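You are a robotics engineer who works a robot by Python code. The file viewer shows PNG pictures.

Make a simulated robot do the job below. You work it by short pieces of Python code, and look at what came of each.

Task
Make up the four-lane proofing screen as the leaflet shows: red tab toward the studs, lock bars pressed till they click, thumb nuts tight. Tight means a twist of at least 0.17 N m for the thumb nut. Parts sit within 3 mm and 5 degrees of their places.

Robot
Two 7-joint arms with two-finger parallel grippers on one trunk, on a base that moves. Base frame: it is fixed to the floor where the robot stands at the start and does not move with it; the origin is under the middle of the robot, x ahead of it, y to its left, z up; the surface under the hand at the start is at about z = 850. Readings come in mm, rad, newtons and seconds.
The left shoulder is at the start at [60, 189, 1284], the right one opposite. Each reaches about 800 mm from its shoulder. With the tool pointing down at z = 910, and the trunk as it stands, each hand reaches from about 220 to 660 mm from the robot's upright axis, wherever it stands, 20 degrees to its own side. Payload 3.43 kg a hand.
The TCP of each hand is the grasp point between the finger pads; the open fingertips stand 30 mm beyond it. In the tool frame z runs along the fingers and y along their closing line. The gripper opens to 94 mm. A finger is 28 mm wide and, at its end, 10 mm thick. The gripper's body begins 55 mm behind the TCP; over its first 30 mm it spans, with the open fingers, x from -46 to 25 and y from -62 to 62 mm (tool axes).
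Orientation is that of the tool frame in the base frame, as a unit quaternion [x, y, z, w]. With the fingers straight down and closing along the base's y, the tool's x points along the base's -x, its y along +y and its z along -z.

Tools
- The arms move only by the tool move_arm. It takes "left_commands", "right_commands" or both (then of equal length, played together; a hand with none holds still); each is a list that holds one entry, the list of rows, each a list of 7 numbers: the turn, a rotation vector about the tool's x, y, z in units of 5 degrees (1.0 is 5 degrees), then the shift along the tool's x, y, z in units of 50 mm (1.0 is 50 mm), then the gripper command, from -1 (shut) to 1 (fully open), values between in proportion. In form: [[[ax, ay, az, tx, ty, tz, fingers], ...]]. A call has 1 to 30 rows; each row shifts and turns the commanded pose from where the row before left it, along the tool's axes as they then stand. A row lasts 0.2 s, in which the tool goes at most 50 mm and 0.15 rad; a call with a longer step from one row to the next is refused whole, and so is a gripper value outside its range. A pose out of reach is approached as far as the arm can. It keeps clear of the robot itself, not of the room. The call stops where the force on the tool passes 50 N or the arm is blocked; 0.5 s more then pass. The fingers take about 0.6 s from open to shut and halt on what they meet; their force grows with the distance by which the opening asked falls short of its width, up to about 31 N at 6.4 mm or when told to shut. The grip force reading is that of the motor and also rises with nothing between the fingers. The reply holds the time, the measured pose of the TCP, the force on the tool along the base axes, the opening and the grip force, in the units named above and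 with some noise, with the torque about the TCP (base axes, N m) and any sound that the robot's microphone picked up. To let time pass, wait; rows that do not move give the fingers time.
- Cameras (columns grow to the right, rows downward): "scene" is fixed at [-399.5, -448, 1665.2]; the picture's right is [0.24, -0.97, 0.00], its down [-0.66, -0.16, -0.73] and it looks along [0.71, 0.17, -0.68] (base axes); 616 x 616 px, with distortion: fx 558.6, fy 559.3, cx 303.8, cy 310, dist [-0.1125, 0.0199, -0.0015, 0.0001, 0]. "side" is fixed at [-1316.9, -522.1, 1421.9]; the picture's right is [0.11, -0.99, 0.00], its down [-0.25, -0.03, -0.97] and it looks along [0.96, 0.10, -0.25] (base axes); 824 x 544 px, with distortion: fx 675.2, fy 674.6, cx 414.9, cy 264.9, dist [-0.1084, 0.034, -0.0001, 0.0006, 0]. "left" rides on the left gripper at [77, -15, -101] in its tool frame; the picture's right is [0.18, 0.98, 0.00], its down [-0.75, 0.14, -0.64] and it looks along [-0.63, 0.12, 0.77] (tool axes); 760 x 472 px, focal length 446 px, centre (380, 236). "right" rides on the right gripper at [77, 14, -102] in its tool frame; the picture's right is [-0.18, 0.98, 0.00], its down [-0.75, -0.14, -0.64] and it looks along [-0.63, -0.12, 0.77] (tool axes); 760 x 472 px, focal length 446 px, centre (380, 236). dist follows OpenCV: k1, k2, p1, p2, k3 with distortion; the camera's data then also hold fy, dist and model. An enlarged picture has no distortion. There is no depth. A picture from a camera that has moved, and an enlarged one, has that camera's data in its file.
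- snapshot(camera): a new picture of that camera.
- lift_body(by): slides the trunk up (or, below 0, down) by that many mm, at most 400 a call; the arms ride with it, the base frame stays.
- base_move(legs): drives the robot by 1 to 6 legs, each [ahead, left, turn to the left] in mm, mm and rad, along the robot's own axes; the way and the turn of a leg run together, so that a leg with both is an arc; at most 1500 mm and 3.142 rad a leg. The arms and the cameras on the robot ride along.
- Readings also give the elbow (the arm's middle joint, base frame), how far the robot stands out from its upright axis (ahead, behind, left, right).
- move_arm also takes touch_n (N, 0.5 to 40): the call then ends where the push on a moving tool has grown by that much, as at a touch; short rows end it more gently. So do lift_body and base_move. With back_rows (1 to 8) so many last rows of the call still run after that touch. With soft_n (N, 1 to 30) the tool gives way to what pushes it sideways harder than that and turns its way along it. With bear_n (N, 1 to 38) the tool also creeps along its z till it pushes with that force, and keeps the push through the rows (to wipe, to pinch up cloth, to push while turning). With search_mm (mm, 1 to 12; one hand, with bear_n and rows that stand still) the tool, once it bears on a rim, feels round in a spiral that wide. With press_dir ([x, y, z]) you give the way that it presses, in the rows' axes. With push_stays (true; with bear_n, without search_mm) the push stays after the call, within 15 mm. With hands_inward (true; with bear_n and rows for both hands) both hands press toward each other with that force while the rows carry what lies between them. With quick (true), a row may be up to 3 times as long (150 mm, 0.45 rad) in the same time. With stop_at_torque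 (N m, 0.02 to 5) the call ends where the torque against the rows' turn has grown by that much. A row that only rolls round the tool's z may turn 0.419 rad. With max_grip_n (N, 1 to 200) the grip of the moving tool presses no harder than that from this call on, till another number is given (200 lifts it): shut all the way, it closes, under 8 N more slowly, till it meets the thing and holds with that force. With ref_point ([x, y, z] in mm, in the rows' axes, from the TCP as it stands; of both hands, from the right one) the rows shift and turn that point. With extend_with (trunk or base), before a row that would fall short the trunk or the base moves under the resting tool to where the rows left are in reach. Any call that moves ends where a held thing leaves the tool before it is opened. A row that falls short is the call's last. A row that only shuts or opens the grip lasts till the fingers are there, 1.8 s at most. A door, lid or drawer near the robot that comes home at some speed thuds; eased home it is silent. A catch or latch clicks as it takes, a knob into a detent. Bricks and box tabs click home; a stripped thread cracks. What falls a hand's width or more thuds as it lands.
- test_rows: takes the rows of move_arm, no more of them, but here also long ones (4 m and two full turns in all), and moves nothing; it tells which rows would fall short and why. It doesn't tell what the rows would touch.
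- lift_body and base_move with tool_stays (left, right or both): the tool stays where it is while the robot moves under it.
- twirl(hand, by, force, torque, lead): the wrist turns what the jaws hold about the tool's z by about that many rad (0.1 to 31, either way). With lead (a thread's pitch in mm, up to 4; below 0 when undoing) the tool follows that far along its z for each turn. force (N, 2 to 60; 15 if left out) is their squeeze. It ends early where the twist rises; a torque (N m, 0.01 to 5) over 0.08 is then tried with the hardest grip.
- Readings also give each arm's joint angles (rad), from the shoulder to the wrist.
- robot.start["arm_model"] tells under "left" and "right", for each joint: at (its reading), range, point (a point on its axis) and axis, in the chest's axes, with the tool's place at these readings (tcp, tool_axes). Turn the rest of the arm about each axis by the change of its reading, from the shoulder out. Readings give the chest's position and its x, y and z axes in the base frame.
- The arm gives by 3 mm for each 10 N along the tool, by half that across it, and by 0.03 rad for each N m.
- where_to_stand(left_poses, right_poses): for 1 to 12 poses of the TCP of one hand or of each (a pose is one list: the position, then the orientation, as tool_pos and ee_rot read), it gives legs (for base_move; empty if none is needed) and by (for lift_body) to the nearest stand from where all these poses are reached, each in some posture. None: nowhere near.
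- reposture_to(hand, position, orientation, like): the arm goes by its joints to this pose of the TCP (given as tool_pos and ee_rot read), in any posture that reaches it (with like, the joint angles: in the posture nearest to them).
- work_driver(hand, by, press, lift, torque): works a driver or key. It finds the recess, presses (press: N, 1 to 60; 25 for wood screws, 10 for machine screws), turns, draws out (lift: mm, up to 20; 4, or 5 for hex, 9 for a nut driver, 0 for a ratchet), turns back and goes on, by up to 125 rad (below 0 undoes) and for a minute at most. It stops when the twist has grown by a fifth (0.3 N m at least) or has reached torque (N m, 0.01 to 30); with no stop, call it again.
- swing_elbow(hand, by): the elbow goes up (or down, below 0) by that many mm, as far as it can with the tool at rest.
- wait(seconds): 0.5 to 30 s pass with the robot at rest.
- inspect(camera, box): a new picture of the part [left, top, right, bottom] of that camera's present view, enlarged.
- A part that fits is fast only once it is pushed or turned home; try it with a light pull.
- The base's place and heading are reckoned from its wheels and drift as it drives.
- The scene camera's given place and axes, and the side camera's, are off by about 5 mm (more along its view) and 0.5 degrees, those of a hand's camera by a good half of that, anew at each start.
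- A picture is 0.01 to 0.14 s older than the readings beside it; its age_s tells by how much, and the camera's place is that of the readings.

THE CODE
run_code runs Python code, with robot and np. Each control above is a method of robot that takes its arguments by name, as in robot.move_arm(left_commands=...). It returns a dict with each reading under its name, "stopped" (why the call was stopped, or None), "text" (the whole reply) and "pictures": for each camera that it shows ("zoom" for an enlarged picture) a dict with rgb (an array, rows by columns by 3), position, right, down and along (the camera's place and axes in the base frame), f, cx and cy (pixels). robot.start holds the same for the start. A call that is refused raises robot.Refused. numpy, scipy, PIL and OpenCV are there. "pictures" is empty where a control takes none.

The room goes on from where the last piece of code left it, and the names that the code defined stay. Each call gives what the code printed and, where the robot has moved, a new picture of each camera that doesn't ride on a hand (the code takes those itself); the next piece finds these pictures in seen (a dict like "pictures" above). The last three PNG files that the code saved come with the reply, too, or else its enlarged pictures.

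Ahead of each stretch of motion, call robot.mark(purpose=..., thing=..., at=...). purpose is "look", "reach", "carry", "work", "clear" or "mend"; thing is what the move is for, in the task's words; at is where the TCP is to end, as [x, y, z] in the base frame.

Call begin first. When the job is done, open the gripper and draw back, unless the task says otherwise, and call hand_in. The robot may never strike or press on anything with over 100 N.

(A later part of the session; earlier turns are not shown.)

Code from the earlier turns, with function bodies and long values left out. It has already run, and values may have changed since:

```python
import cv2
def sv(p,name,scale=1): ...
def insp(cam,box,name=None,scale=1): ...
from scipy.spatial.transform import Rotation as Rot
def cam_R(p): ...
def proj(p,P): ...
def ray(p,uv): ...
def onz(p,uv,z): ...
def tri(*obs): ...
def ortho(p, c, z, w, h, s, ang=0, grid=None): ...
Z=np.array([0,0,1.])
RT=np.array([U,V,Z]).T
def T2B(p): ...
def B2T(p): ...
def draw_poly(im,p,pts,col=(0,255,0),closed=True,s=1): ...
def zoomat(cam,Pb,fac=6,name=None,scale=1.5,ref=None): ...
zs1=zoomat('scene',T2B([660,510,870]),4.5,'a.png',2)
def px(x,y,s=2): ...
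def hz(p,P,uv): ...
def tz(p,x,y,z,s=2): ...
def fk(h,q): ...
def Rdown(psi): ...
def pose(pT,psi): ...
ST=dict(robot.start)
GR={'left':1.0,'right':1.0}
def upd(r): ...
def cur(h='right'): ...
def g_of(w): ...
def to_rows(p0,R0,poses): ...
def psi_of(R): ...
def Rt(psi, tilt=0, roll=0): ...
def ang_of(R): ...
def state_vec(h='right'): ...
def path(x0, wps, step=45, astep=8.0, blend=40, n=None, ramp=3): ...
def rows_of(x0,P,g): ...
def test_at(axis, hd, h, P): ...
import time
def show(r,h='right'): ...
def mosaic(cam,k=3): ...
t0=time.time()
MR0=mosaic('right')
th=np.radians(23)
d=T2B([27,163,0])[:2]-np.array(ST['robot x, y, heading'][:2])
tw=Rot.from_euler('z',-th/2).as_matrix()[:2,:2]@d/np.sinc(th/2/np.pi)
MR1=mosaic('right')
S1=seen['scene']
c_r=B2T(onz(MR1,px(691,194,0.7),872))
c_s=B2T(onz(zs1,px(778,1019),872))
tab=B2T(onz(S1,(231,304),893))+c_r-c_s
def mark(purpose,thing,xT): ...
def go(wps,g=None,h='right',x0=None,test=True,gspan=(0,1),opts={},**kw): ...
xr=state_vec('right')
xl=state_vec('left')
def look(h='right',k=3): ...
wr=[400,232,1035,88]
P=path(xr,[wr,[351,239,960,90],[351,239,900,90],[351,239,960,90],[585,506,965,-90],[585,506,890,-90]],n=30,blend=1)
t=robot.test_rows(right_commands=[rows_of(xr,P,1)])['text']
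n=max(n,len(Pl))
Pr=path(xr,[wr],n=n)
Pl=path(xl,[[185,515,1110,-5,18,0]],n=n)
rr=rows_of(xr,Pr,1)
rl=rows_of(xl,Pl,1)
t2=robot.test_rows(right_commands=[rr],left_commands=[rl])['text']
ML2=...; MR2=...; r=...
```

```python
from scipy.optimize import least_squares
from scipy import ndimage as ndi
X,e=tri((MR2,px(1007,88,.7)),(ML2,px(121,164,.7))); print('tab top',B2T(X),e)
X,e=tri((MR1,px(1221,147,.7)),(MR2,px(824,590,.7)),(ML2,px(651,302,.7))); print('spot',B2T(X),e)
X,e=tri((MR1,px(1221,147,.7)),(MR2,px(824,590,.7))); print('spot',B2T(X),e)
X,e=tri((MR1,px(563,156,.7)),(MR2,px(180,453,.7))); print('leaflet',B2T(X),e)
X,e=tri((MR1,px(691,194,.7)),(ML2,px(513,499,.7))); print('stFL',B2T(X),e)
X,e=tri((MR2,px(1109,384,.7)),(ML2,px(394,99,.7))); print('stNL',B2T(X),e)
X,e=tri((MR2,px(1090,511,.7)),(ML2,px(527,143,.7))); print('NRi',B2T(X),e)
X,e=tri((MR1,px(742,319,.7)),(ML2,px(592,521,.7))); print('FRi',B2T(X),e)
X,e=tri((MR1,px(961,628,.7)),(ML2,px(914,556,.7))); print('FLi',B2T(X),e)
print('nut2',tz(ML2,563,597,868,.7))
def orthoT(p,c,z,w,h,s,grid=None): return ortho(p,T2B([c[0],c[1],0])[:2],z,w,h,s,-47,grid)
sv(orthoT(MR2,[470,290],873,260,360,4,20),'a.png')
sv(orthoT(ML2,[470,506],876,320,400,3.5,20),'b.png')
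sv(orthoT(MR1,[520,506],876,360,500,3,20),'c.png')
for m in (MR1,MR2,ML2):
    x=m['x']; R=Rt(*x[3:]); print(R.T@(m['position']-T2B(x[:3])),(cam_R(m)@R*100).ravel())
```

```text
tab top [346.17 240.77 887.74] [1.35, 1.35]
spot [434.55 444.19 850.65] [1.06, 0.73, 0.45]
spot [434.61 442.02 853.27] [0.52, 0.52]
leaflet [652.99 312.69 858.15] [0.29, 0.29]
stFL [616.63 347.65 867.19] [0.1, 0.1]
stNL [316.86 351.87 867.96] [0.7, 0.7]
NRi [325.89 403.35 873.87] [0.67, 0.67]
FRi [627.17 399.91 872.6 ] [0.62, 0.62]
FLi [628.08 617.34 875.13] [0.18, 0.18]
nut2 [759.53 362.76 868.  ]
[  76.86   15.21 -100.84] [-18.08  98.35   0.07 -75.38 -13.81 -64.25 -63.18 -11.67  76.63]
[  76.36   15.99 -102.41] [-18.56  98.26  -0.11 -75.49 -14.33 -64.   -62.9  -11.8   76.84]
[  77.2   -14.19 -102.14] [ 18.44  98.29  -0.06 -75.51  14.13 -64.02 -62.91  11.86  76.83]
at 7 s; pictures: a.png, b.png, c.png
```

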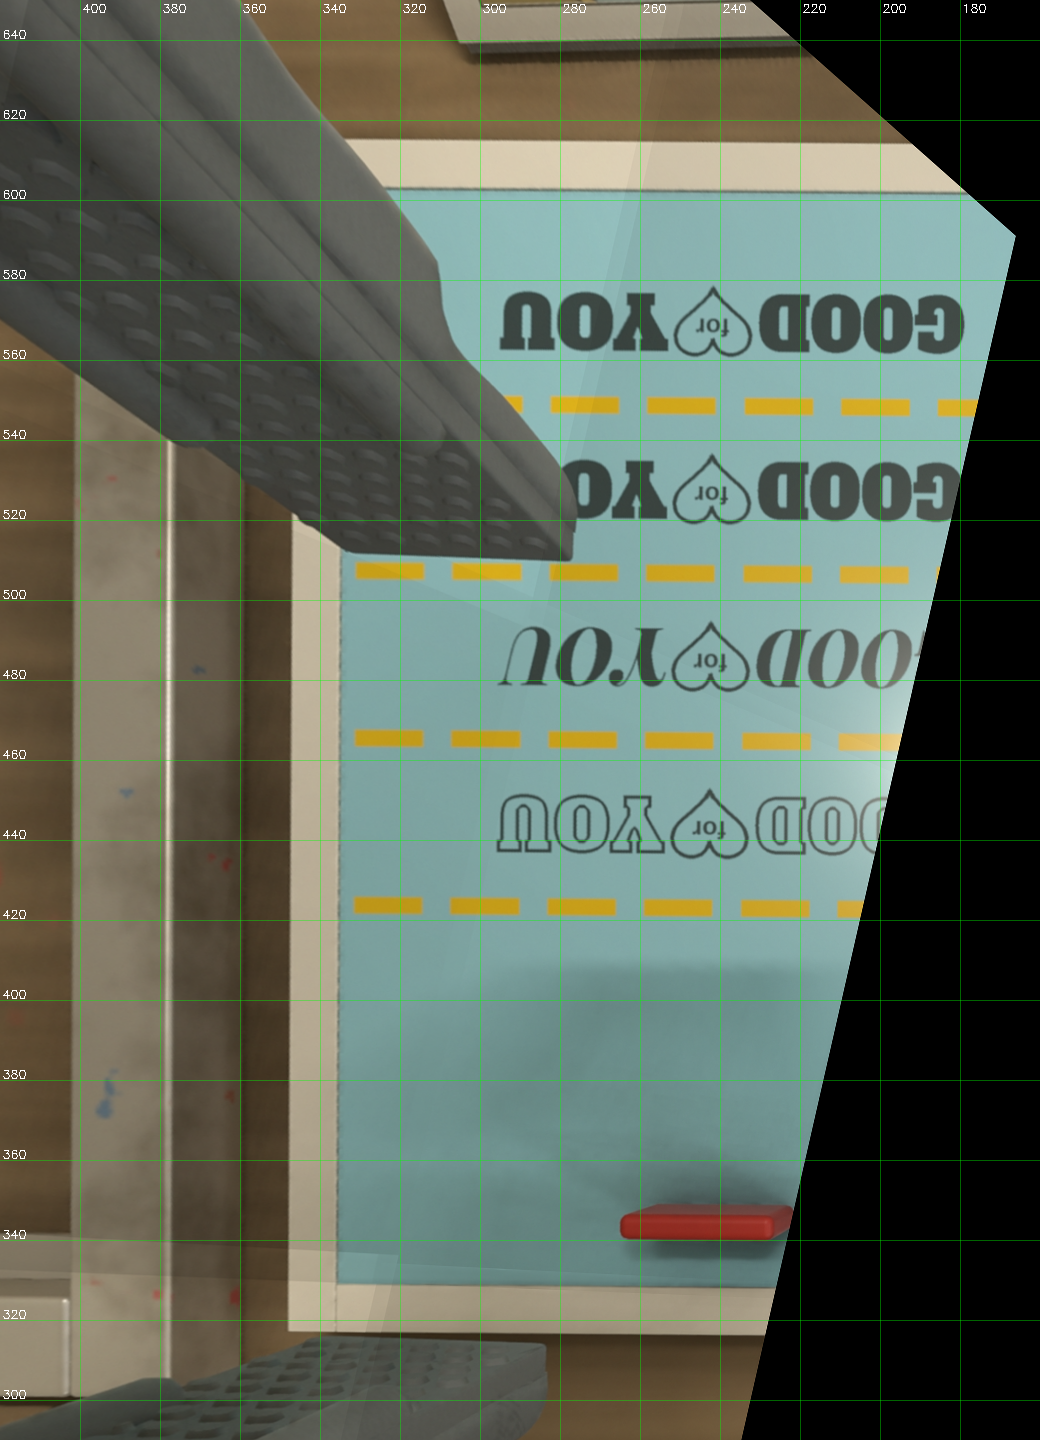

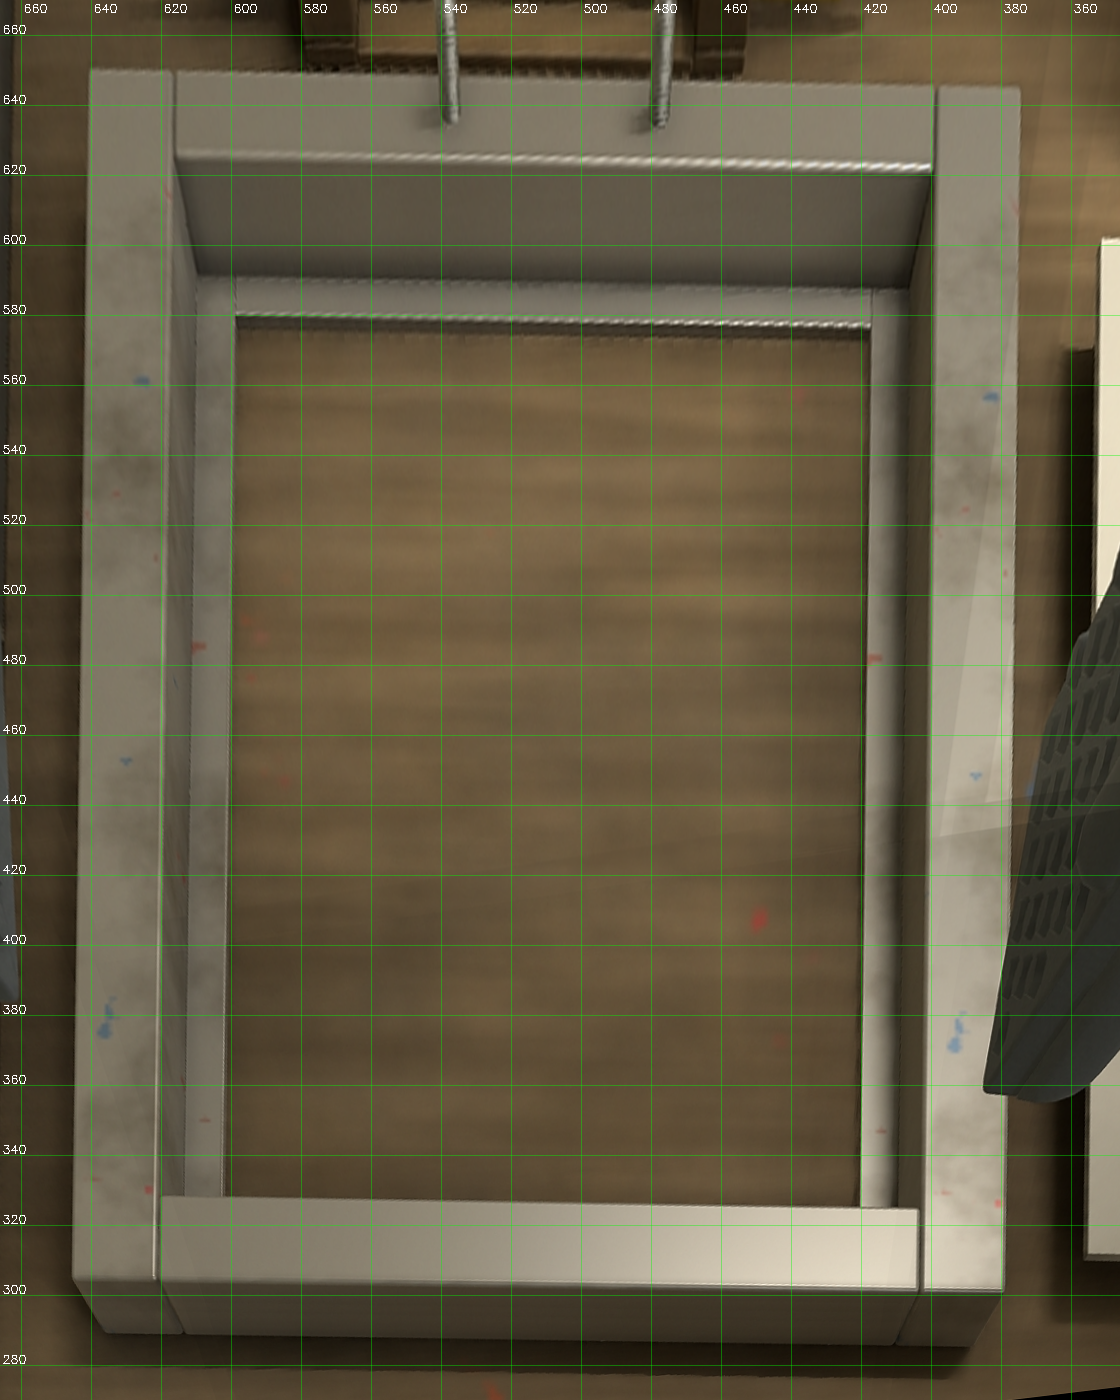

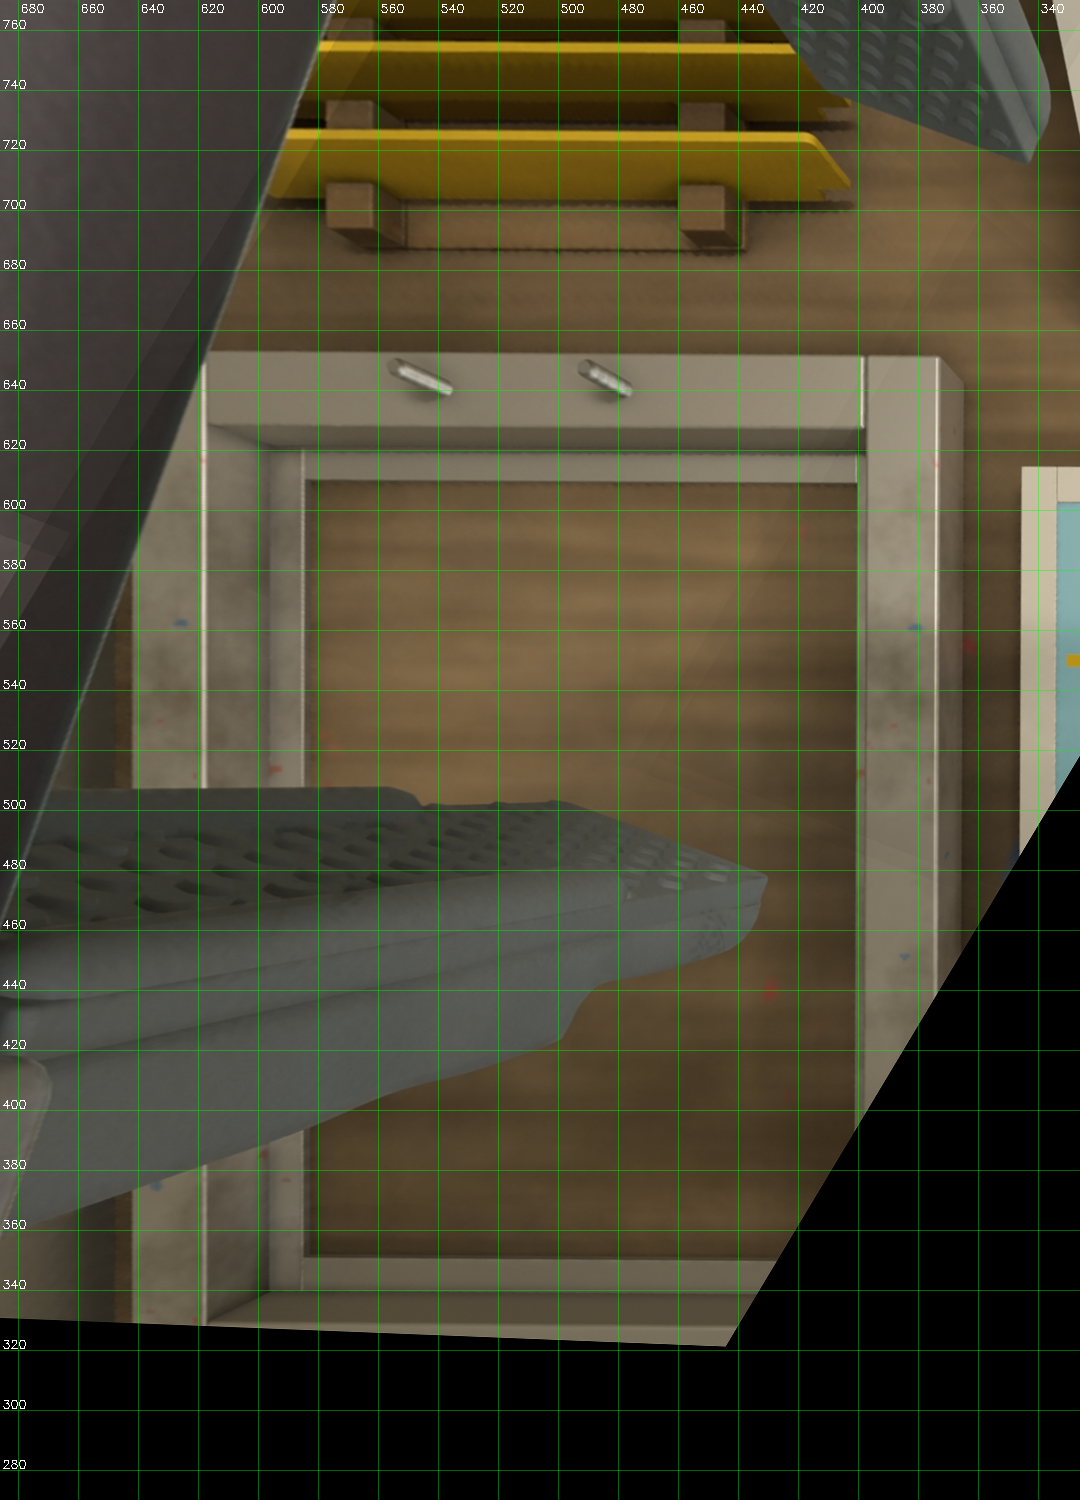

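```python
XC=np.r_[wr,0,0].astype(float); LOG=[(XC.copy(),state_vec(),np.array(ST['right_joint angles']))]
def mv(wps,g=None,**kw):
    global XC
    r=go(wps,g=g,x0=XC,**kw)
    XC=np.r_[wps[-1],np.zeros(6-len(wps[-1]))].astype(float)
    print('   meas-cmd',state_vec()-XC)
    LOG.append((XC.copy(),state_vec(),np.array(ST['right_joint angles'])))
    return r
mark('reach','red tab of the stencil',[346.5,241,902])
r=mv([[346.5,241,945,89.7]],g=g_of(44))
MR3=look(); sv(MR3,'a.png',0.7)
x=MR3['x']; R=Rt(*x[3:]); print(R.T@(MR3['position']-T2B(x[:3])),(cam_R(MR3)@R*100).ravel())
```

```text
stop: None | x [344.04 242.25 944.6   89.92  -0.36  -0.02] w 44.2 gf 0.1 F [0.9  0.53 0.7 ] M [0.01 0.01 0.  ] t 8.4
   right joints allow a turn about the tool's z of: [4.014, -2.094]
   meas-cmd [-2.46  1.25 -0.4   0.22 -0.36 -0.02]
[  76.44   13.98 -102.21] [-18.35  98.3   -0.12 -75.4  -14.15 -64.14 -63.08 -11.68  76.72]
at 8 s; pictures: scene, side, a.png
```

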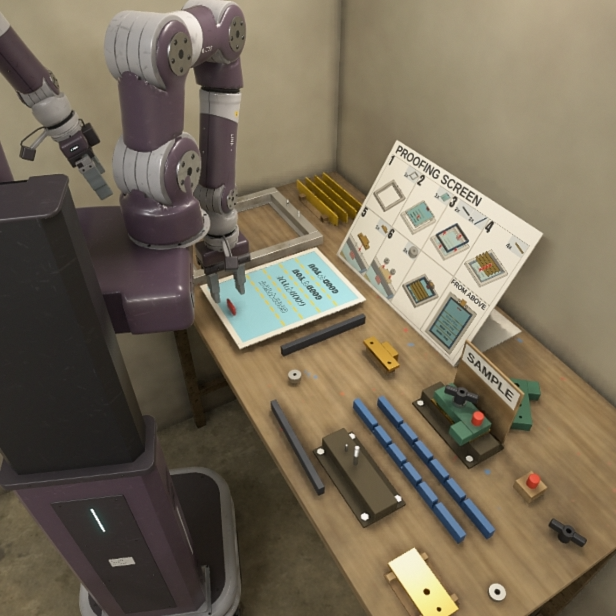

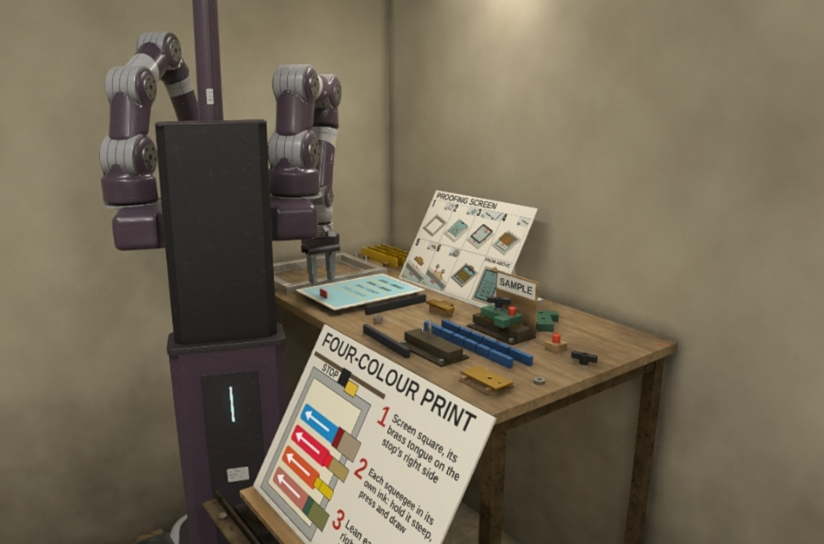

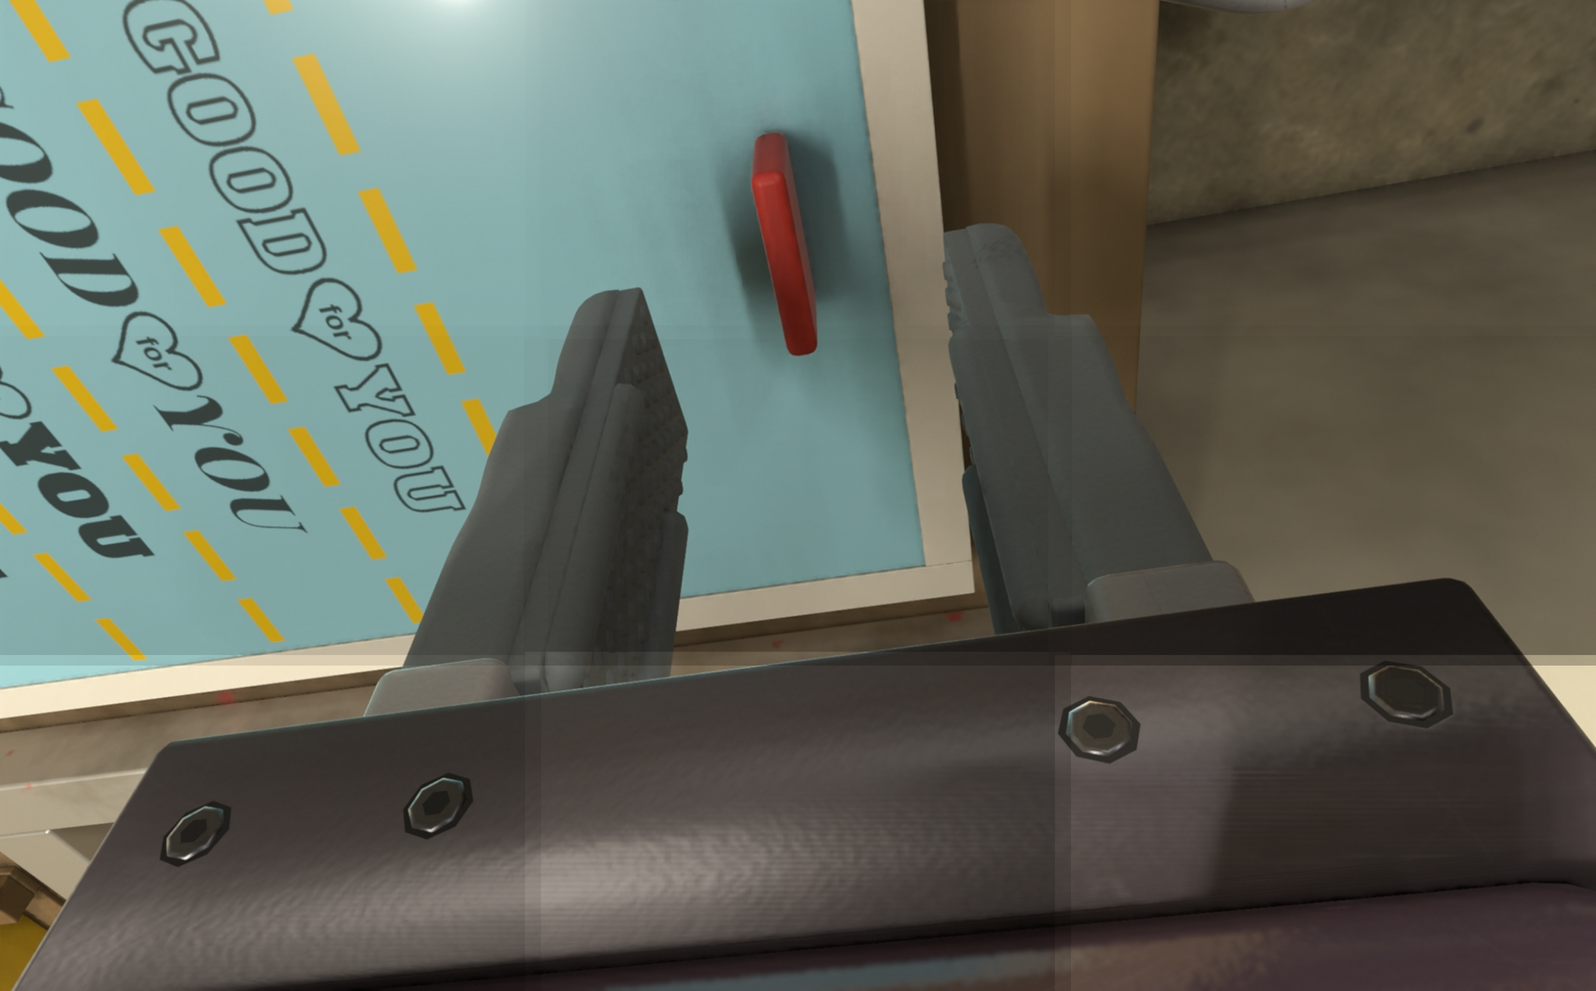

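```python
NOM={'right':(np.array([77,14.4,-102.]),np.array([[-18.35,98.3,0],[-75.45,-14.1,-64.1],[-63.0,-11.76,76.75]])/100),
     'left':(np.array([77,-14.4,-102.]),np.array([[18.35,98.3,0],[-75.45,14.1,-64.1],[-63.0,11.76,76.75]])/100)}
def orthn(M): u,_,vt=np.linalg.svd(M); return u@vt
NOM={k:(v[0],orthn(v[1])) for k,v in NOM.items()}
def toolcam(m):
    c,Rc=NOM[m['hand']]; d=dict(m); d.update(position=c,right=Rc[0],down=Rc[1],along=Rc[2]); return d
def box_pts(x,y,z): return np.array([[a,b,c] for a in x for b in y for c in z],float)
def handmask(m):
    M=np.zeros(m['rgb'].shape[:2],np.uint8)
    if 'hand' not in m: return M>0
    tc=toolcam(m); w=m['w']/2
    B=[box_pts((-46,27),(-66,66),(-75,-51))]
    for s in(-1,1):
        B+=[box_pts((-15,15),(s*(w-1),s*(w+12)),(0,31)),box_pts((-17,17),(s*(w-2),s*(w+19)),(-55,13)),box_pts((-20,21),(s*(w-2),s*(w+21)),(-60,-40))]
    for b in B: cv2.fillConvexPoly(M,cv2.convexHull(proj(tc,b).astype(np.int32)),1)
    k=int(m['f']/446*6); return cv2.dilate(M,np.ones((2*k+1,2*k+1),np.uint8))>0
PAR={}; SIG={}; PRI={}
def par(n,v,s): PAR[n]=np.atleast_1d(np.array(v,float)); PRI[n]=PAR[n].copy(); SIG[n]=np.broadcast_to(np.array(s,float),PAR[n].shape).copy()
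VW={}
def addview(n,m,cal,sig=(0.1,0.4),share=None):
    m['name']=n; m['cal']=cal; m['mask']=handmask(m); m['vp']=share or 'v_'+n; VW[n]=m
    m['R0']=orthn(cam_R(m))@RT; m['c0']=B2T(m['position'])
    if not share: par('v_'+n,np.zeros(6),[sig[0]]*3+[sig[1]]*3)
def rv(a): return cv2.Rodrigues(np.radians(a))[0]
def campose(m,P=None):
    P=P or PAR; a=P[m['cal']]+P[m['vp']]
    return m['c0']+a[3:]@m['R0'], rv(a[:3])@m['R0']
def cc(m):
    c,R=campose(m); d=dict(m); Rb=R@RT.T; d.update(position=T2B(c),right=Rb[0],down=Rb[1],along=Rb[2]); return d
def pj(m,X,P=None):
    c,R=campose(m,P); Q=(np.asarray(X)-c)@R.T
    return Q[...,:2]/Q[...,2:]*m['f']+[m['cx'],m['cy']]
def body(P,n,X):
    a=P[n]; y=np.radians(a[3]); R=np.array([[np.cos(y),-np.sin(y),0],[np.sin(y),np.cos(y),0],[0,0,1]])
    if len(a)>4: R=R@rv(np.array([a[4],a[5],0]))
    return np.asarray(X,float)@R.T+a[:3]
OBS={}
def resid(P,o):
    m=VW[o['view']]
    if o['kind']=='pt': return ((pj(m,o['fn'](P),P)-o['uv'])/o['s']).ravel()
    a,b=pj(m,o['fn'](P,campose(m,P)[0]),P); d=(b-a)/np.linalg.norm(b-a)
    return (o['uv']-a)@np.array([-d[1],d[0]])/o['s']
class Tr(dict):
    def __getitem__(s,k): s.used.add(k); return dict.__getitem__(s,k)
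def solve(free=None,keys=None,verbose=True,it=8):
    keys=list(OBS) if keys is None else keys; dep={}
    for k in keys:
        T=Tr(PAR); T.used=set(); resid(T,OBS[k]); dep[k]=T.used
    if free is None: free=[n for n in PAR if any(n in d for d in dep.values())]
    keys=[k for k in keys if dep[k]&set(free)]
    ix={}; N=0
    for n in free: ix[n]=np.arange(N,N+len(PAR[n])); N+=len(PAR[n])
    for _ in range(it):
        H=np.zeros((N,N)); g=np.zeros(N)
        for n in free: H[ix[n],ix[n]]+=1/SIG[n]**2; g[ix[n]]+=(PAR[n]-PRI[n])/SIG[n]**2
        for k in keys:
            o=OBS[k]; r0=resid(PAR,o); J=[]; I=[]
            for n in dep[k]&set(free):
                for j in range(len(PAR[n])):
                    PAR[n][j]+=1e-3; J.append((resid(PAR,o)-r0)/1e-3); PAR[n][j]-=1e-3; I.append(ix[n][j])
            J=np.array(J); w=1/np.sqrt(1+(r0/1.5)**2); H[np.ix_(I,I)]+=(J*w)@J.T; g[I]+=(J*w)@r0
        dx=-np.linalg.solve(H,g)
        for n in free: PAR[n]+=dx[ix[n]]
        if np.abs(dx).max()<2e-3: break
    sd=np.sqrt(np.diag(np.linalg.inv(H)))
    if verbose:
        for n in free:
            if verbose is True or n in verbose: print(n,PAR[n],'+-',sd[ix[n]])
def report(pre=''):
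    for k,o in OBS.items():
        if k.startswith(pre): r=resid(PAR,o)*o['s']; print('  %s n=%d mean %.2f rms %.2f'%(k,len(r),r.mean(),np.sqrt((r**2).mean())))
def edge(m,name,fn,win=6,n=14,t=(0.04,0.96),s=1.0,thr=3,sm=1.2,sign=0,chan=None):
    A,B=fn(PAR,campose(m)[0]); c,R=campose(m); im=m['rgb']; H,W=im.shape[:2]
    X=A+(B-A)*np.linspace(*t,200)[:,None]; X=X[((X-c)@R[2])>30]; uv=pj(m,X)
    ok=(uv[:,0]>win+8)&(uv[:,0]<W-win-8)&(uv[:,1]>win+8)&(uv[:,1]<H-win-8); uv=uv[ok]
    uv=uv[~m['mask'][uv[:,1].astype(int),uv[:,0].astype(int)]]
    key=m['name']+':'+name; OBS.pop(key,None)
    if len(uv)<4: return
    d=uv[-1]-uv[0]; d/=np.linalg.norm(d); nn=np.array([-d[1],d[0]]); out=[]
    o=np.arange(-win-3,win+3.01,0.25); l=np.arange(-7,8)
    for q in uv[np.unique(np.linspace(0,len(uv)-1,n).astype(int))]:
        G=(q+o[:,None,None]*nn+l[None,:,None]*d).astype(np.float32)
        pr=cv2.remap(im,G[...,0],G[...,1],cv2.INTER_LINEAR).astype(float).mean(1)
        gr=ndi.gaussian_filter1d(pr,sm*4,axis=0,order=1)*4
        gm=np.linalg.norm(gr,axis=1) if chan is None else (np.abs(gr@np.array(chan)) if sign==0 else sign*(gr@np.array(chan)))
        gm=gm[12:-12]; i=gm.argmax()
        if gm[i]>thr and 0<i<len(gm)-1: out.append(q+o[i+12]*nn)
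    if len(out)>=2: OBS[key]=dict(kind='edge',view=m['name'],fn=fn,uv=np.array(out),s=s)
def pts(m,name,fn,uv,s=1.5): OBS[m['name']+':'+name]=dict(kind='pt',view=m['name'],fn=fn,uv=np.array(uv,float),s=s)
par('CR',np.zeros(6),[.3]*3+[2.5]*3); par('CL',np.zeros(6),[.3]*3+[2.5]*3)
for n,m in (('R1',MR1),('R2',MR2),('R3',MR3)):
    m['hand']='right'; m.setdefault('w',94); addview(n,m,'CR')
addview('L2',ML2,'CL')
# stencil body: x toward the tab; frame body: x toward the studs, origin on top plane
par('st0',[466.5,242,868,179.7],[10,10,10,3]); par('stD',[300,216,12,42,24.5,0.5],[3,3,1,1,1,0.5]) # L,W,border,row pitch,dash pitch,border rise
par('fr',[477,510,874,-0.4],[10,10,10,3]); par('frD',[302,218,24,20,12,60,0.7],[3,3,1,2,2,2,0.4]) # Li,Wi,rail,depth,ledge,stud pitch,round
def dash_fn(b,ij): 
    ij=np.array(ij,float); return lambda P: body(P,b,np.c_[ij[:,0]*P['stD'][3],ij[:,1]*P['stD'][4],np.zeros(len(ij))])
def dashes(m,b,tol=6):
    ij=[];uv=[]; s=6
    gx,gy=np.meshgrid(np.arange(-8,8,1/s),np.arange(-18,18,1/s),indexing='ij')
    for i in(-2,-1,0,1):
        for j in np.arange(-3.5,4):
            c=np.array([i*PAR['stD'][3],j*PAR['stD'][4]])
            q=pj(m,body(PAR,b,np.dstack([gx+c[0],gy+c[1],0*gx]))).astype(np.float32)
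            pa=cv2.remap(m['rgb'],q[...,0],q[...,1],cv2.INTER_LINEAR).astype(float)
            bad=cv2.remap(m['mask'].astype(np.uint8),q[...,0],q[...,1],cv2.INTER_NEAREST,borderValue=1)>0
            y=pa[...,0]-pa[...,2]
            if bad.mean()>0.6 or y[~bad].max()<50: continue
            lab,k=ndi.label(y>(np.percentile(y[~bad],97)+np.median(y[~bad]))/2)
            for l in range(1,k+1):
                M=lab==l; a=M.sum()/s/s; cx_,cy_=gx[M].mean(),gy[M].mean()
                if 50<a<95 and np.hypot(cx_,cy_)<tol and not (ndi.binary_dilation(M,iterations=3)&bad).any() and 15.5<np.ptp(gy[M])<18.5:
                    ij.append((i,j)); uv.append(pj(m,body(PAR,b,[c[0]+cx_,c[1]+cy_,0])))
    if ij: pts(m,'dash',dash_fn(b,ij),uv,0.7)
    return len(ij)
def rect_edge(b,side,hx,hy,z,r=None,out=1):
    # side: 0 +x,1 +y,2 -x,3 -y ; out=+1 if the face looks outward
    def fn(P,c):
        a,bb,zz=hx(P),hy(P),z(P)
        E={0:[[a,-bb,zz],[a,bb,zz]],1:[[a,bb,zz],[-a,bb,zz]],2:[[-a,bb,zz],[-a,-bb,zz]],3:[[-a,-bb,zz],[a,-bb,zz]]}[side]
        E=body(P,b,E)
        if r is not None:
            d=(E[1]-E[0]); d/=np.linalg.norm(d); n1=np.cross(d,Z)*out; mm=np.cross(d,E[0]-c); mm/=np.linalg.norm(mm)
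            mm*=np.sign(mm@(n1+Z)); E=E+r(P)*(mm-n1-Z)
        return E
    return fn
def st_out(b,s): return rect_edge(b,s,lambda P:P['stD'][0]/2,lambda P:P['stD'][1]/2,lambda P:P['stD'][5])
def st_in(b,s): return rect_edge(b,s,lambda P:P['stD'][0]/2-P['stD'][2],lambda P:P['stD'][1]/2-P['stD'][2],lambda P:P['stD'][5]/2)
def fr_out(s,b='fr'): return rect_edge(b,s,lambda P:P['frD'][0]/2+P['frD'][2],lambda P:P['frD'][1]/2+P['frD'][2],lambda P:0,lambda P:P['frD'][6],1)
def fr_in(s,b='fr'): return rect_edge(b,s,lambda P:P['frD'][0]/2,lambda P:P['frD'][1]/2,lambda P:0,lambda P:P['frD'][6],-1)
def fr_led(s,b='fr'): return rect_edge(b,s,lambda P:P['frD'][0]/2-P['frD'][4],lambda P:P['frD'][1]/2-P['frD'][4],lambda P:-P['frD'][3])
def fpt(kind,sx,sy,b='fr'):
    def fn(P):
        D=P['frD']
        X={'o':[sx*(D[0]/2+D[2]),sy*(D[1]/2+D[2]),0],'i':[sx*D[0]/2,sy*D[1]/2,0],'l':[sx*(D[0]/2-D[4]),sy*(D[1]/2-D[4]),-D[3]],'s':[D[0]/2+D[2]/2,sy*D[5]/2,0]}[kind]
        return body(P,b,X)
    return fn
for m,L in ((MR1,[('o',1,-1,657,298),('i',1,-1,742,319),('i',1,1,961,628),('l',1,-1,779,303),('l',1,1,966,580),('l',-1,1,1528,357)]),(MR2,[('i',-1,-1,1090,511)]),
    (ML2,[('o',-1,-1,452,82),('i',-1,-1,527,143),('o',-1,1,1143,168),('i',-1,1,1061,208),('o',1,-1,556,536),('i',1,-1,592,521),('i',1,1,914,556),('o',1,1,941,575),('l',1,-1,611,489),('l',1,1,901,517)])):
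    for k,sx,sy,a,b in L: pts(m,'p%s%d%d'%(k,sx,sy),fpt(k,sx,sy),px(a,b,.7),2.5)
def spt(b,sx,sy): return lambda P: body(P,b,[sx*P['stD'][0]/2,sy*P['stD'][1]/2,P['stD'][5]])
for m,sx,sy,a,b in ((MR1,-1,-1,691,194),(ML2,-1,-1,513,499),(MR2,1,-1,1109,384),(ML2,1,-1,394,99),(MR3,1,-1,973,592)): pts(m,'sc%d%d'%(sx,sy),spt('st0',sx,sy),px(a,b,.7),2.5)
print([dashes(m,'st0') for m in (MR1,MR2,MR3,ML2)])
solve(verbose=False)
for rep in range(2):
    for m,so,si in ((MR1,(2,3),(2,3)),(MR2,(0,2,3),(0,2,3)),(MR3,(0,3),(0,3)),(ML2,(1,),(0,1,3))):
        for s in so: edge(m,'so%d'%s,st_out('st0',s))
        for s in si: edge(m,'si%d'%s,st_in('st0',s),chan=(1,0,-1),s=1.5)
    for m,fo,fi in ((MR1,(0,1),(3,)),(MR2,(2,),(3,)),(ML2,(0,1,3),(2,))):
        for s in fo: edge(m,'fo%d'%s,fr_out(s),win=4)
        for s in fi: edge(m,'fi%d'%s,fr_in(s),win=4)
    solve(verbose=rep==1)
report()
```

```text
[1, 16, 10, 7]
CR [-0.06 -0.15 -0.31 -2.21 -0.22  2.33] +- [0.08 0.12 0.12 1.41 1.59 1.63]
CL [ 0.   -0.07  0.26 -1.99  1.55 -0.36] +- [0.11 0.15 0.12 1.88 1.78 1.85]
v_R1 [-0.01 -0.04 -0.08  0.01  0.08 -0.57] +- [0.08 0.08 0.07 0.38 0.38 0.36]
v_R2 [-0.   -0.    0.08 -0.07  0.28  0.39] +- [0.07 0.07 0.06 0.31 0.32 0.28]
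v_R3 [ 0.    0.02 -0.03  0.01 -0.37  0.24] +- [0.08 0.07 0.07 0.32 0.34 0.3 ]
v_L2 [ 0.   -0.01  0.03 -0.05  0.04 -0.01] +- [0.1 0.1 0.1 0.4 0.4 0.4]
st0 [466.45 239.34 870.2  179.46] +- [1.45 1.48 1.87 0.15]
stD [297.37 217.84  12.    41.8   24.24   0.64] +- [0.73 0.58 0.06 0.11 0.06 0.15]
fr [479.12 508.37 875.66  -0.63] +- [1.75 1.75 1.89 0.15]
frD [299.78 220.3   24.    20.77  12.51  60.     0.64] +- [0.84 0.78 0.26 0.73 0.42 2.   0.34]
  R1:po1-1 n=2 mean -2.21 rms 3.19
  R1:pi1-1 n=2 mean -5.38 rms 5.76
  R1:pi11 n=2 mean 0.92 rms 3.00
  R1:pl1-1 n=2 mean -0.57 rms 1.32
  R1:pl11 n=2 mean 0.30 rms 0.51
  R1:pl-11 n=2 mean 0.42 rms 0.64
  R2:pi-1-1 n=2 mean -1.27 rms 1.55
  L2:po-1-1 n=2 mean -3.24 rms 3.38
  L2:pi-1-1 n=2 mean -3.17 rms 4.11
  L2:po-11 n=2 mean 2.89 rms 2.94
  L2:pi-11 n=2 mean 4.02 rms 4.06
  L2:po1-1 n=2 mean 0.46 rms 0.71
  L2:pi1-1 n=2 mean -1.63 rms 3.51
  L2:pi11 n=2 mean -0.04 rms 0.09
  L2:po11 n=2 mean 0.17 rms 0.83
  L2:pl1-1 n=2 mean -0.40 rms 1.14
  L2:pl11 n=2 mean 0.06 rms 2.31
  R1:sc-1-1 n=2 mean 0.79 rms 2.02
  L2:sc-1-1 n=2 mean -0.15 rms 0.63
  R2:sc1-1 n=2 mean 1.32 rms 1.33
  L2:sc1-1 n=2 mean -0.76 rms 1.80
  R3:sc1-1 n=2 mean 1.05 rms 1.48
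  R1:dash n=2 mean -0.20 rms 0.32
  R2:dash n=32 mean 0.01 rms 0.20
  R3:dash n=20 mean 0.03 rms 0.30
  L2:dash n=14 mean 0.17 rms 0.24
  R1:so2 n=14 mean -0.15 rms 0.18
  R1:so3 n=14 mean 0.11 rms 0.20
  R1:si2 n=14 mean 0.31 rms 0.32
  R1:si3 n=14 mean 0.22 rms 0.23
  R2:so0 n=14 mean 0.01 rms 0.02
  R2:so2 n=14 mean 0.04 rms 0.09
  R2:so3 n=14 mean -0.06 rms 0.19
  R2:si0 n=14 mean 0.07 rms 0.17
  R2:si2 n=14 mean -0.16 rms 0.25
  R2:si3 n=14 mean -0.33 rms 0.37
  R3:so0 n=14 mean 0.04 rms 0.12
  R3:si0 n=14 mean 0.19 rms 0.23
  L2:so1 n=14 mean 0.02 rms 0.09
  L2:si0 n=14 mean -0.53 rms 0.54
  L2:si1 n=14 mean -0.06 rms 0.14
  L2:si3 n=14 mean -0.14 rms 0.14
  R1:fo0 n=14 mean 0.06 rms 0.08
  R1:fi3 n=14 mean 0.29 rms 0.87
  R2:fi3 n=14 mean -0.19 rms 0.40
  L2:fo0 n=14 mean 0.05 rms 0.27
  L2:fo1 n=14 mean 0.13 rms 0.25
  L2:fo3 n=14 mean 0.05 rms 0.47
  L2:fi2 n=14 mean 0.03 rms 0.16
at 8 s; pictures: none, as the robot has not moved
```

```python
def crop(m,c,w,h,s=2,marks=None):
    x0,y0=int(c[0]-w/2),int(c[1]-h/2); H,W=m['rgb'].shape[:2]; x0=int(np.clip(x0,0,W-w)); y0=int(np.clip(y0,0,H-h))
    im=cv2.resize(m['rgb'][y0:y0+h,x0:x0+w],None,fx=s,fy=s,interpolation=cv2.INTER_CUBIC); im=(255*(im/255.)**0.75).astype(np.uint8)
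    st=20 if s>=2.5 else 50
    for x in range((x0//st+1)*st,x0+w,st):
        for y in range((y0//st+1)*st,y0+h,st): cv2.circle(im,(int((x-x0+.5)*s),int((y-y0+.5)*s)),1,(0,255,0),-1)
        cv2.putText(im,str(x),(int((x-x0)*s)-14,10),0,0.35,(255,255,0),1)
    for y in range((y0//st+1)*st,y0+h,st): cv2.putText(im,str(y),(0,int((y-y0)*s)+4),0,0.35,(255,255,0),1)
    if marks is not None:
        for q in np.reshape(marks,(-1,2)): cv2.drawMarker(im,(int((q[0]-x0+.5)*s),int((q[1]-y0+.5)*s)),(255,0,255),cv2.MARKER_CROSS,8,1)
    return im
sv(np.hstack([crop(MR2,(700,570),240,300,3),crop(MR2,(1650,410),240,300,3)]),'a.png')
sv(np.hstack([crop(MR3,(900,530),240,300,3),crop(MR3,(1400,440),240,300,3)]),'b.png')
```

```text
at 8 s; pictures: a.png, b.png
```

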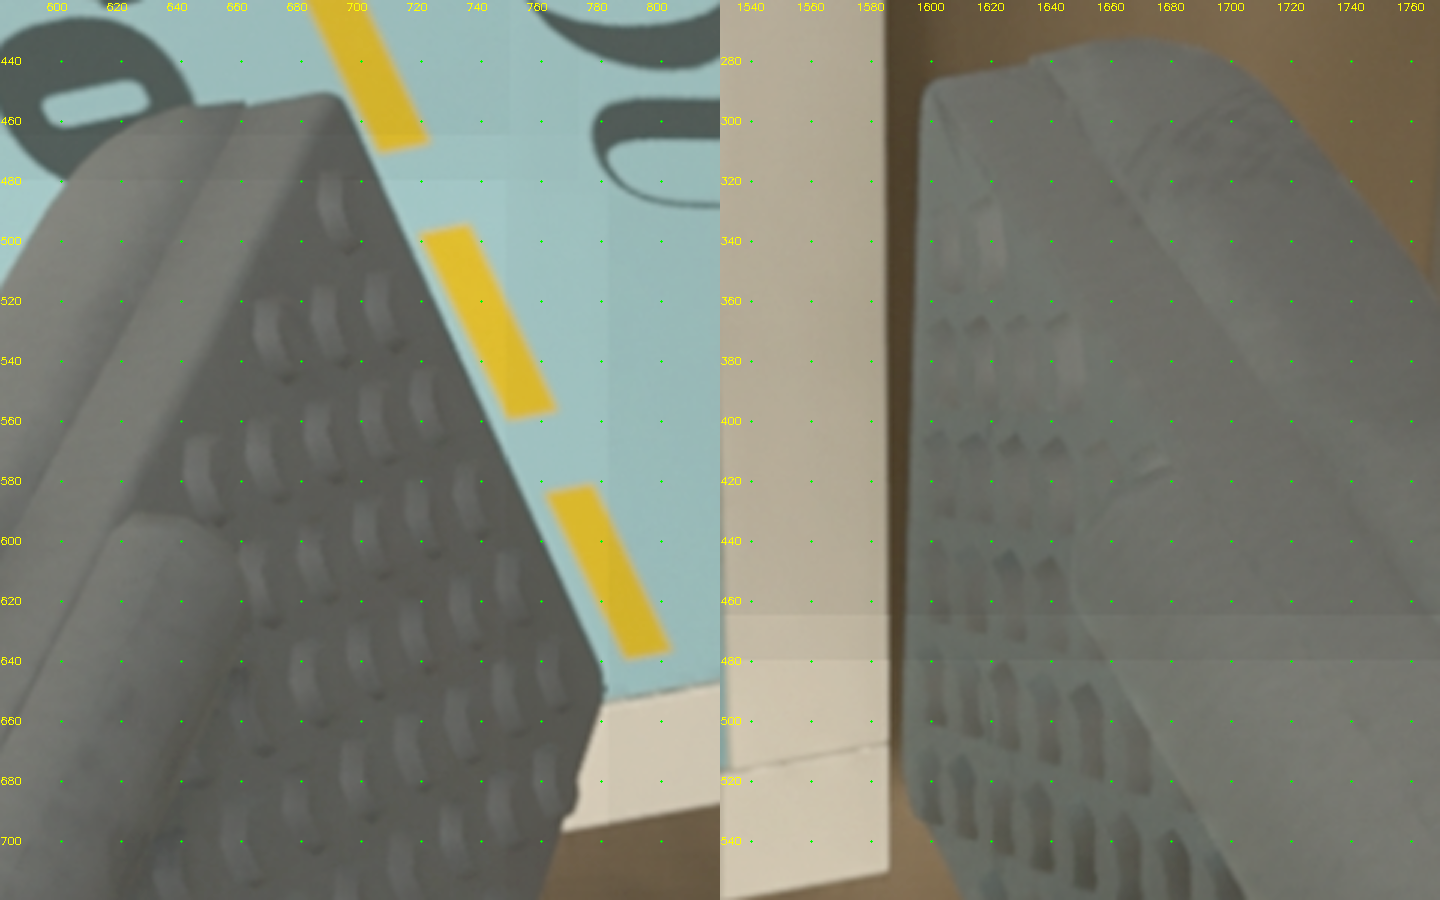

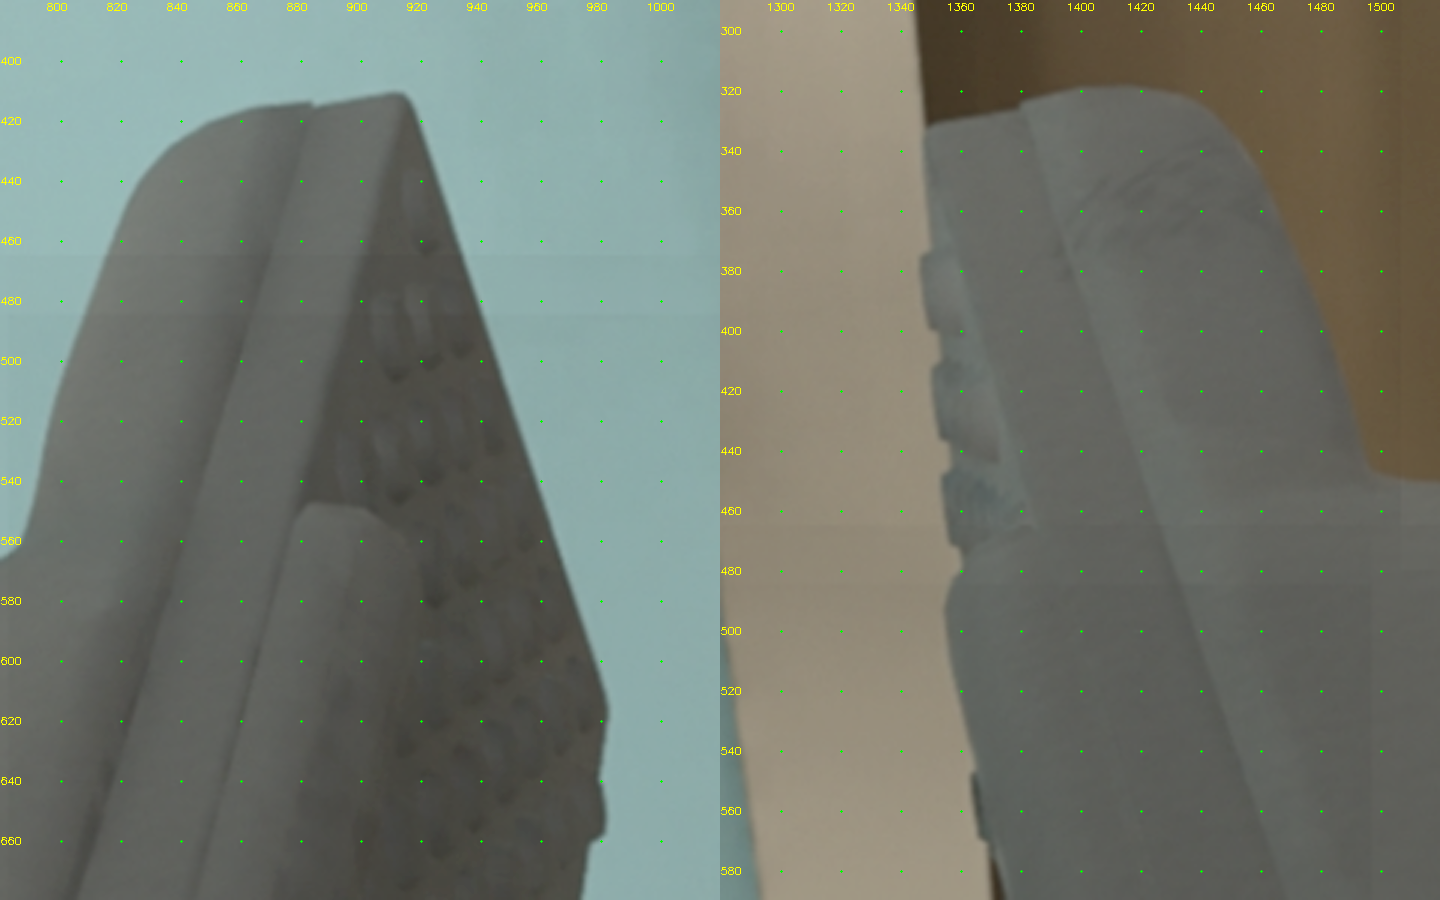

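```python
TV=dict(MR2); TV.update(name='T',cal='CR',vp='v_T',R0=NOM['right'][1],c0=NOM['right'][0]); VW['T']=TV; par('v_T',np.zeros(6),[.06]*3+[.4]*3)
par('pad',[13.5,0.7,30],[1,0.7,0.5]); par('w94',[94.0],[0.1]); par('w44',[44.1],[0.15])
def padpt(sx,sy,w): return lambda P: np.array([sx*P['pad'][0],sy*(P[w][0]/2+P['pad'][1]),P['pad'][2]])
for sx,sy,w,q in ((1,-1,'w94',(692.5,449.5)),(-1,-1,'w94',(783,650)),(1,1,'w94',(1597.5,287)),(-1,1,'w94',(1591,527)),(1,-1,'w44',(914.5,409.5)),(-1,-1,'w44',(983.5,615)),(1,1,'w44',(1347.5,332))):
    pts(TV,'pad%d%d%s'%(sx,sy,w),padpt(sx,sy,w),q,1.5)
for k in list(OBS):
    if ':po' in k or ':pi' in k: OBS[k]['s']=6
solve(); report('T:')
def toolpose(m):
    c,R=campose(m); ct,Rc=campose(TV); Rw=R.T@Rc
    return np.r_[c-Rw@ct,ang_of(RT@Rw)]
for m in (MR1,MR2,MR3): print(toolpose(m),m['x'])
def onzT(m,uv,z): return B2T(onz(cc(m),uv,z))
def triT(*o): X,e=tri(*[(cc(m),q) for m,q in o]); return B2T(X),e
print(triT((MR2,px(1012,158,.7)),(MR3,px(803,352,.7))),triT((MR2,px(1001,18,.7)),(MR3,px(768,180,.7))))
print(onzT(MR3,px(771,133,.7),PAR['st0'][2]))
```

```text
CR [-0.06 -0.16 -0.27 -1.81  0.13  3.6 ] +- [0.08 0.1  0.08 0.47 0.56 0.88]
CL [ 0.02 -0.1   0.27 -0.93  0.88 -0.45] +- [0.11 0.13 0.11 1.27 1.05 1.18]
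v_R1 [-0.01 -0.06 -0.08  0.1   0.02 -0.51] +- [0.08 0.08 0.06 0.36 0.37 0.35]
v_R2 [-0.    0.    0.06 -0.12  0.3   0.31] +- [0.07 0.07 0.06 0.31 0.31 0.28]
v_R3 [-0.01  0.03 -0.04 -0.05 -0.36  0.21] +- [0.07 0.07 0.07 0.31 0.33 0.3 ]
v_L2 [ 0.   -0.01  0.03 -0.02  0.02 -0.01] +- [0.1 0.1 0.1 0.4 0.4 0.4]
st0 [466.41 240.51 869.43 179.48] +- [0.55 0.65 1.09 0.1 ]
stD [297.49 217.86  11.99  41.82  24.25   0.67] +- [0.72 0.58 0.06 0.1  0.06 0.15]
fr [478.95 509.74 875.25  -0.61] +- [0.77 1.08 1.13 0.11]
frD [300.4  221.12  23.61  21.23  12.79  60.     0.69] +- [0.88 0.88 0.34 0.77 0.44 2.   0.38]
v_T [0.   0.   0.01 0.03 0.04 0.08] +- [0.06 0.06 0.06 0.39 0.39 0.39]
pad [13.94  0.88 29.94] +- [0.11 0.21 0.48]
w94 [94.01] +- [0.1]
w44 [44.08] +- [0.14]
  T:pad1-1w94 n=2 mean -0.46 rms 0.56
  T:pad-1-1w94 n=2 mean 0.36 rms 0.38
  T:pad11w94 n=2 mean 0.53 rms 0.59
  T:pad-11w94 n=2 mean -2.50 rms 3.08
  T:pad1-1w44 n=2 mean 0.00 rms 0.32
  T:pad-1-1w44 n=2 mean 1.62 rms 2.64
  T:pad11w44 n=2 mean 0.21 rms 0.22
[ 549.24  314.53 1114.62   69.62    0.01   -0.18] [ 550.39  314.12 1115.2    69.49   -0.09   -0.13]
[ 398.4   233.14 1034.69   87.78    0.14    0.04] [ 399.71  232.3  1034.4    87.86    0.21    0.08]
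[344.44 242.63 944.49  89.87  -0.32  -0.09] [344.04 242.25 944.6   89.92  -0.36  -0.02]
(array([347.62, 258.2 , 890.96]), [0.1, 0.1]) (array([347.37, 224.41, 891.  ]), [0.47, 0.47])
[346.97 224.4  869.43]
at 8 s; pictures: none, as the robot has not moved
```

```python
def grip(g,n=1,**opts):
    r=robot.move_arm(right_commands=[[[0,0,0,0,0,0,float(g)]]*n],**opts); GR['right']=g; return show(r)
XC=toolpose(MR3)
mark('reach','red tab of the stencil',[347.4,241.6,902.5])
r=mv([[347.4,241.6,925,89.48],[347.4,241.6,902.5,89.48]],g=g_of(20),step=18,ramp=2)
r=grip(-1)
MR4=look(); addview('R4',MR4,'CR'); sv(MR4,'a.png',0.6)
def st_obs(m,b,so=(0,3),si=(0,3),win=8):
    n=dashes(m,b)
    for s in so: edge(m,'so%d'%s,st_out(b,s),win=win)
    for s in si: edge(m,'si%d'%s,st_in(b,s),chan=(1,0,-1),s=1.5,win=win)
    return n
print(st_obs(MR4,'st0')); solve(verbose=['CR','st0','stD','fr','v_R4']); report('R4'); print(toolpose(MR4))
```

```text
stop: None | x [348.51 239.71 904.1   89.56   0.47   0.06] w 19.9 gf 0.1 F [ 0.07 -0.07  0.4 ] M [0.03 0.   0.01] t 9.7
   right joints allow a turn about the tool's z of: [3.84, -2.094]
   meas-cmd [ 1.11 -1.89  1.6   0.08  0.47  0.06]
stop: None | x [347.04 239.17 903.2   89.56   0.47   0.06] w 5.0 gf 31.1 F [-0.22  0.2   1.2 ] M [ 0.01  0.04 -0.04] t 10.2
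   right joints allow a turn about the tool's z of: [3.84, -2.094]
8
CR [-0.08 -0.17 -0.29 -1.86  0.19  3.61] +- [0.07 0.09 0.08 0.46 0.55 0.87]
st0 [466.34 240.55 868.86 179.48] +- [0.52 0.63 1.   0.1 ]
stD [298.03 218.22  12.01  41.91  24.29   0.67] +- [0.63 0.51 0.05 0.09 0.05 0.15]
fr [478.9  510.23 874.66  -0.61] +- [0.74 1.   1.05 0.11]
v_R4 [-0.03 -0.01 -0.02 -0.47  0.33 -0.08] +- [0.07 0.07 0.06 0.27 0.29 0.26]
  R4:dash n=16 mean -0.00 rms 0.45
  R4:so0 n=14 mean -0.04 rms 0.21
  R4:si0 n=13 mean 0.04 rms 0.17
[347.24 239.98 903.49  89.51   0.62   0.14]
at 10 s; pictures: scene, side, a.png
```

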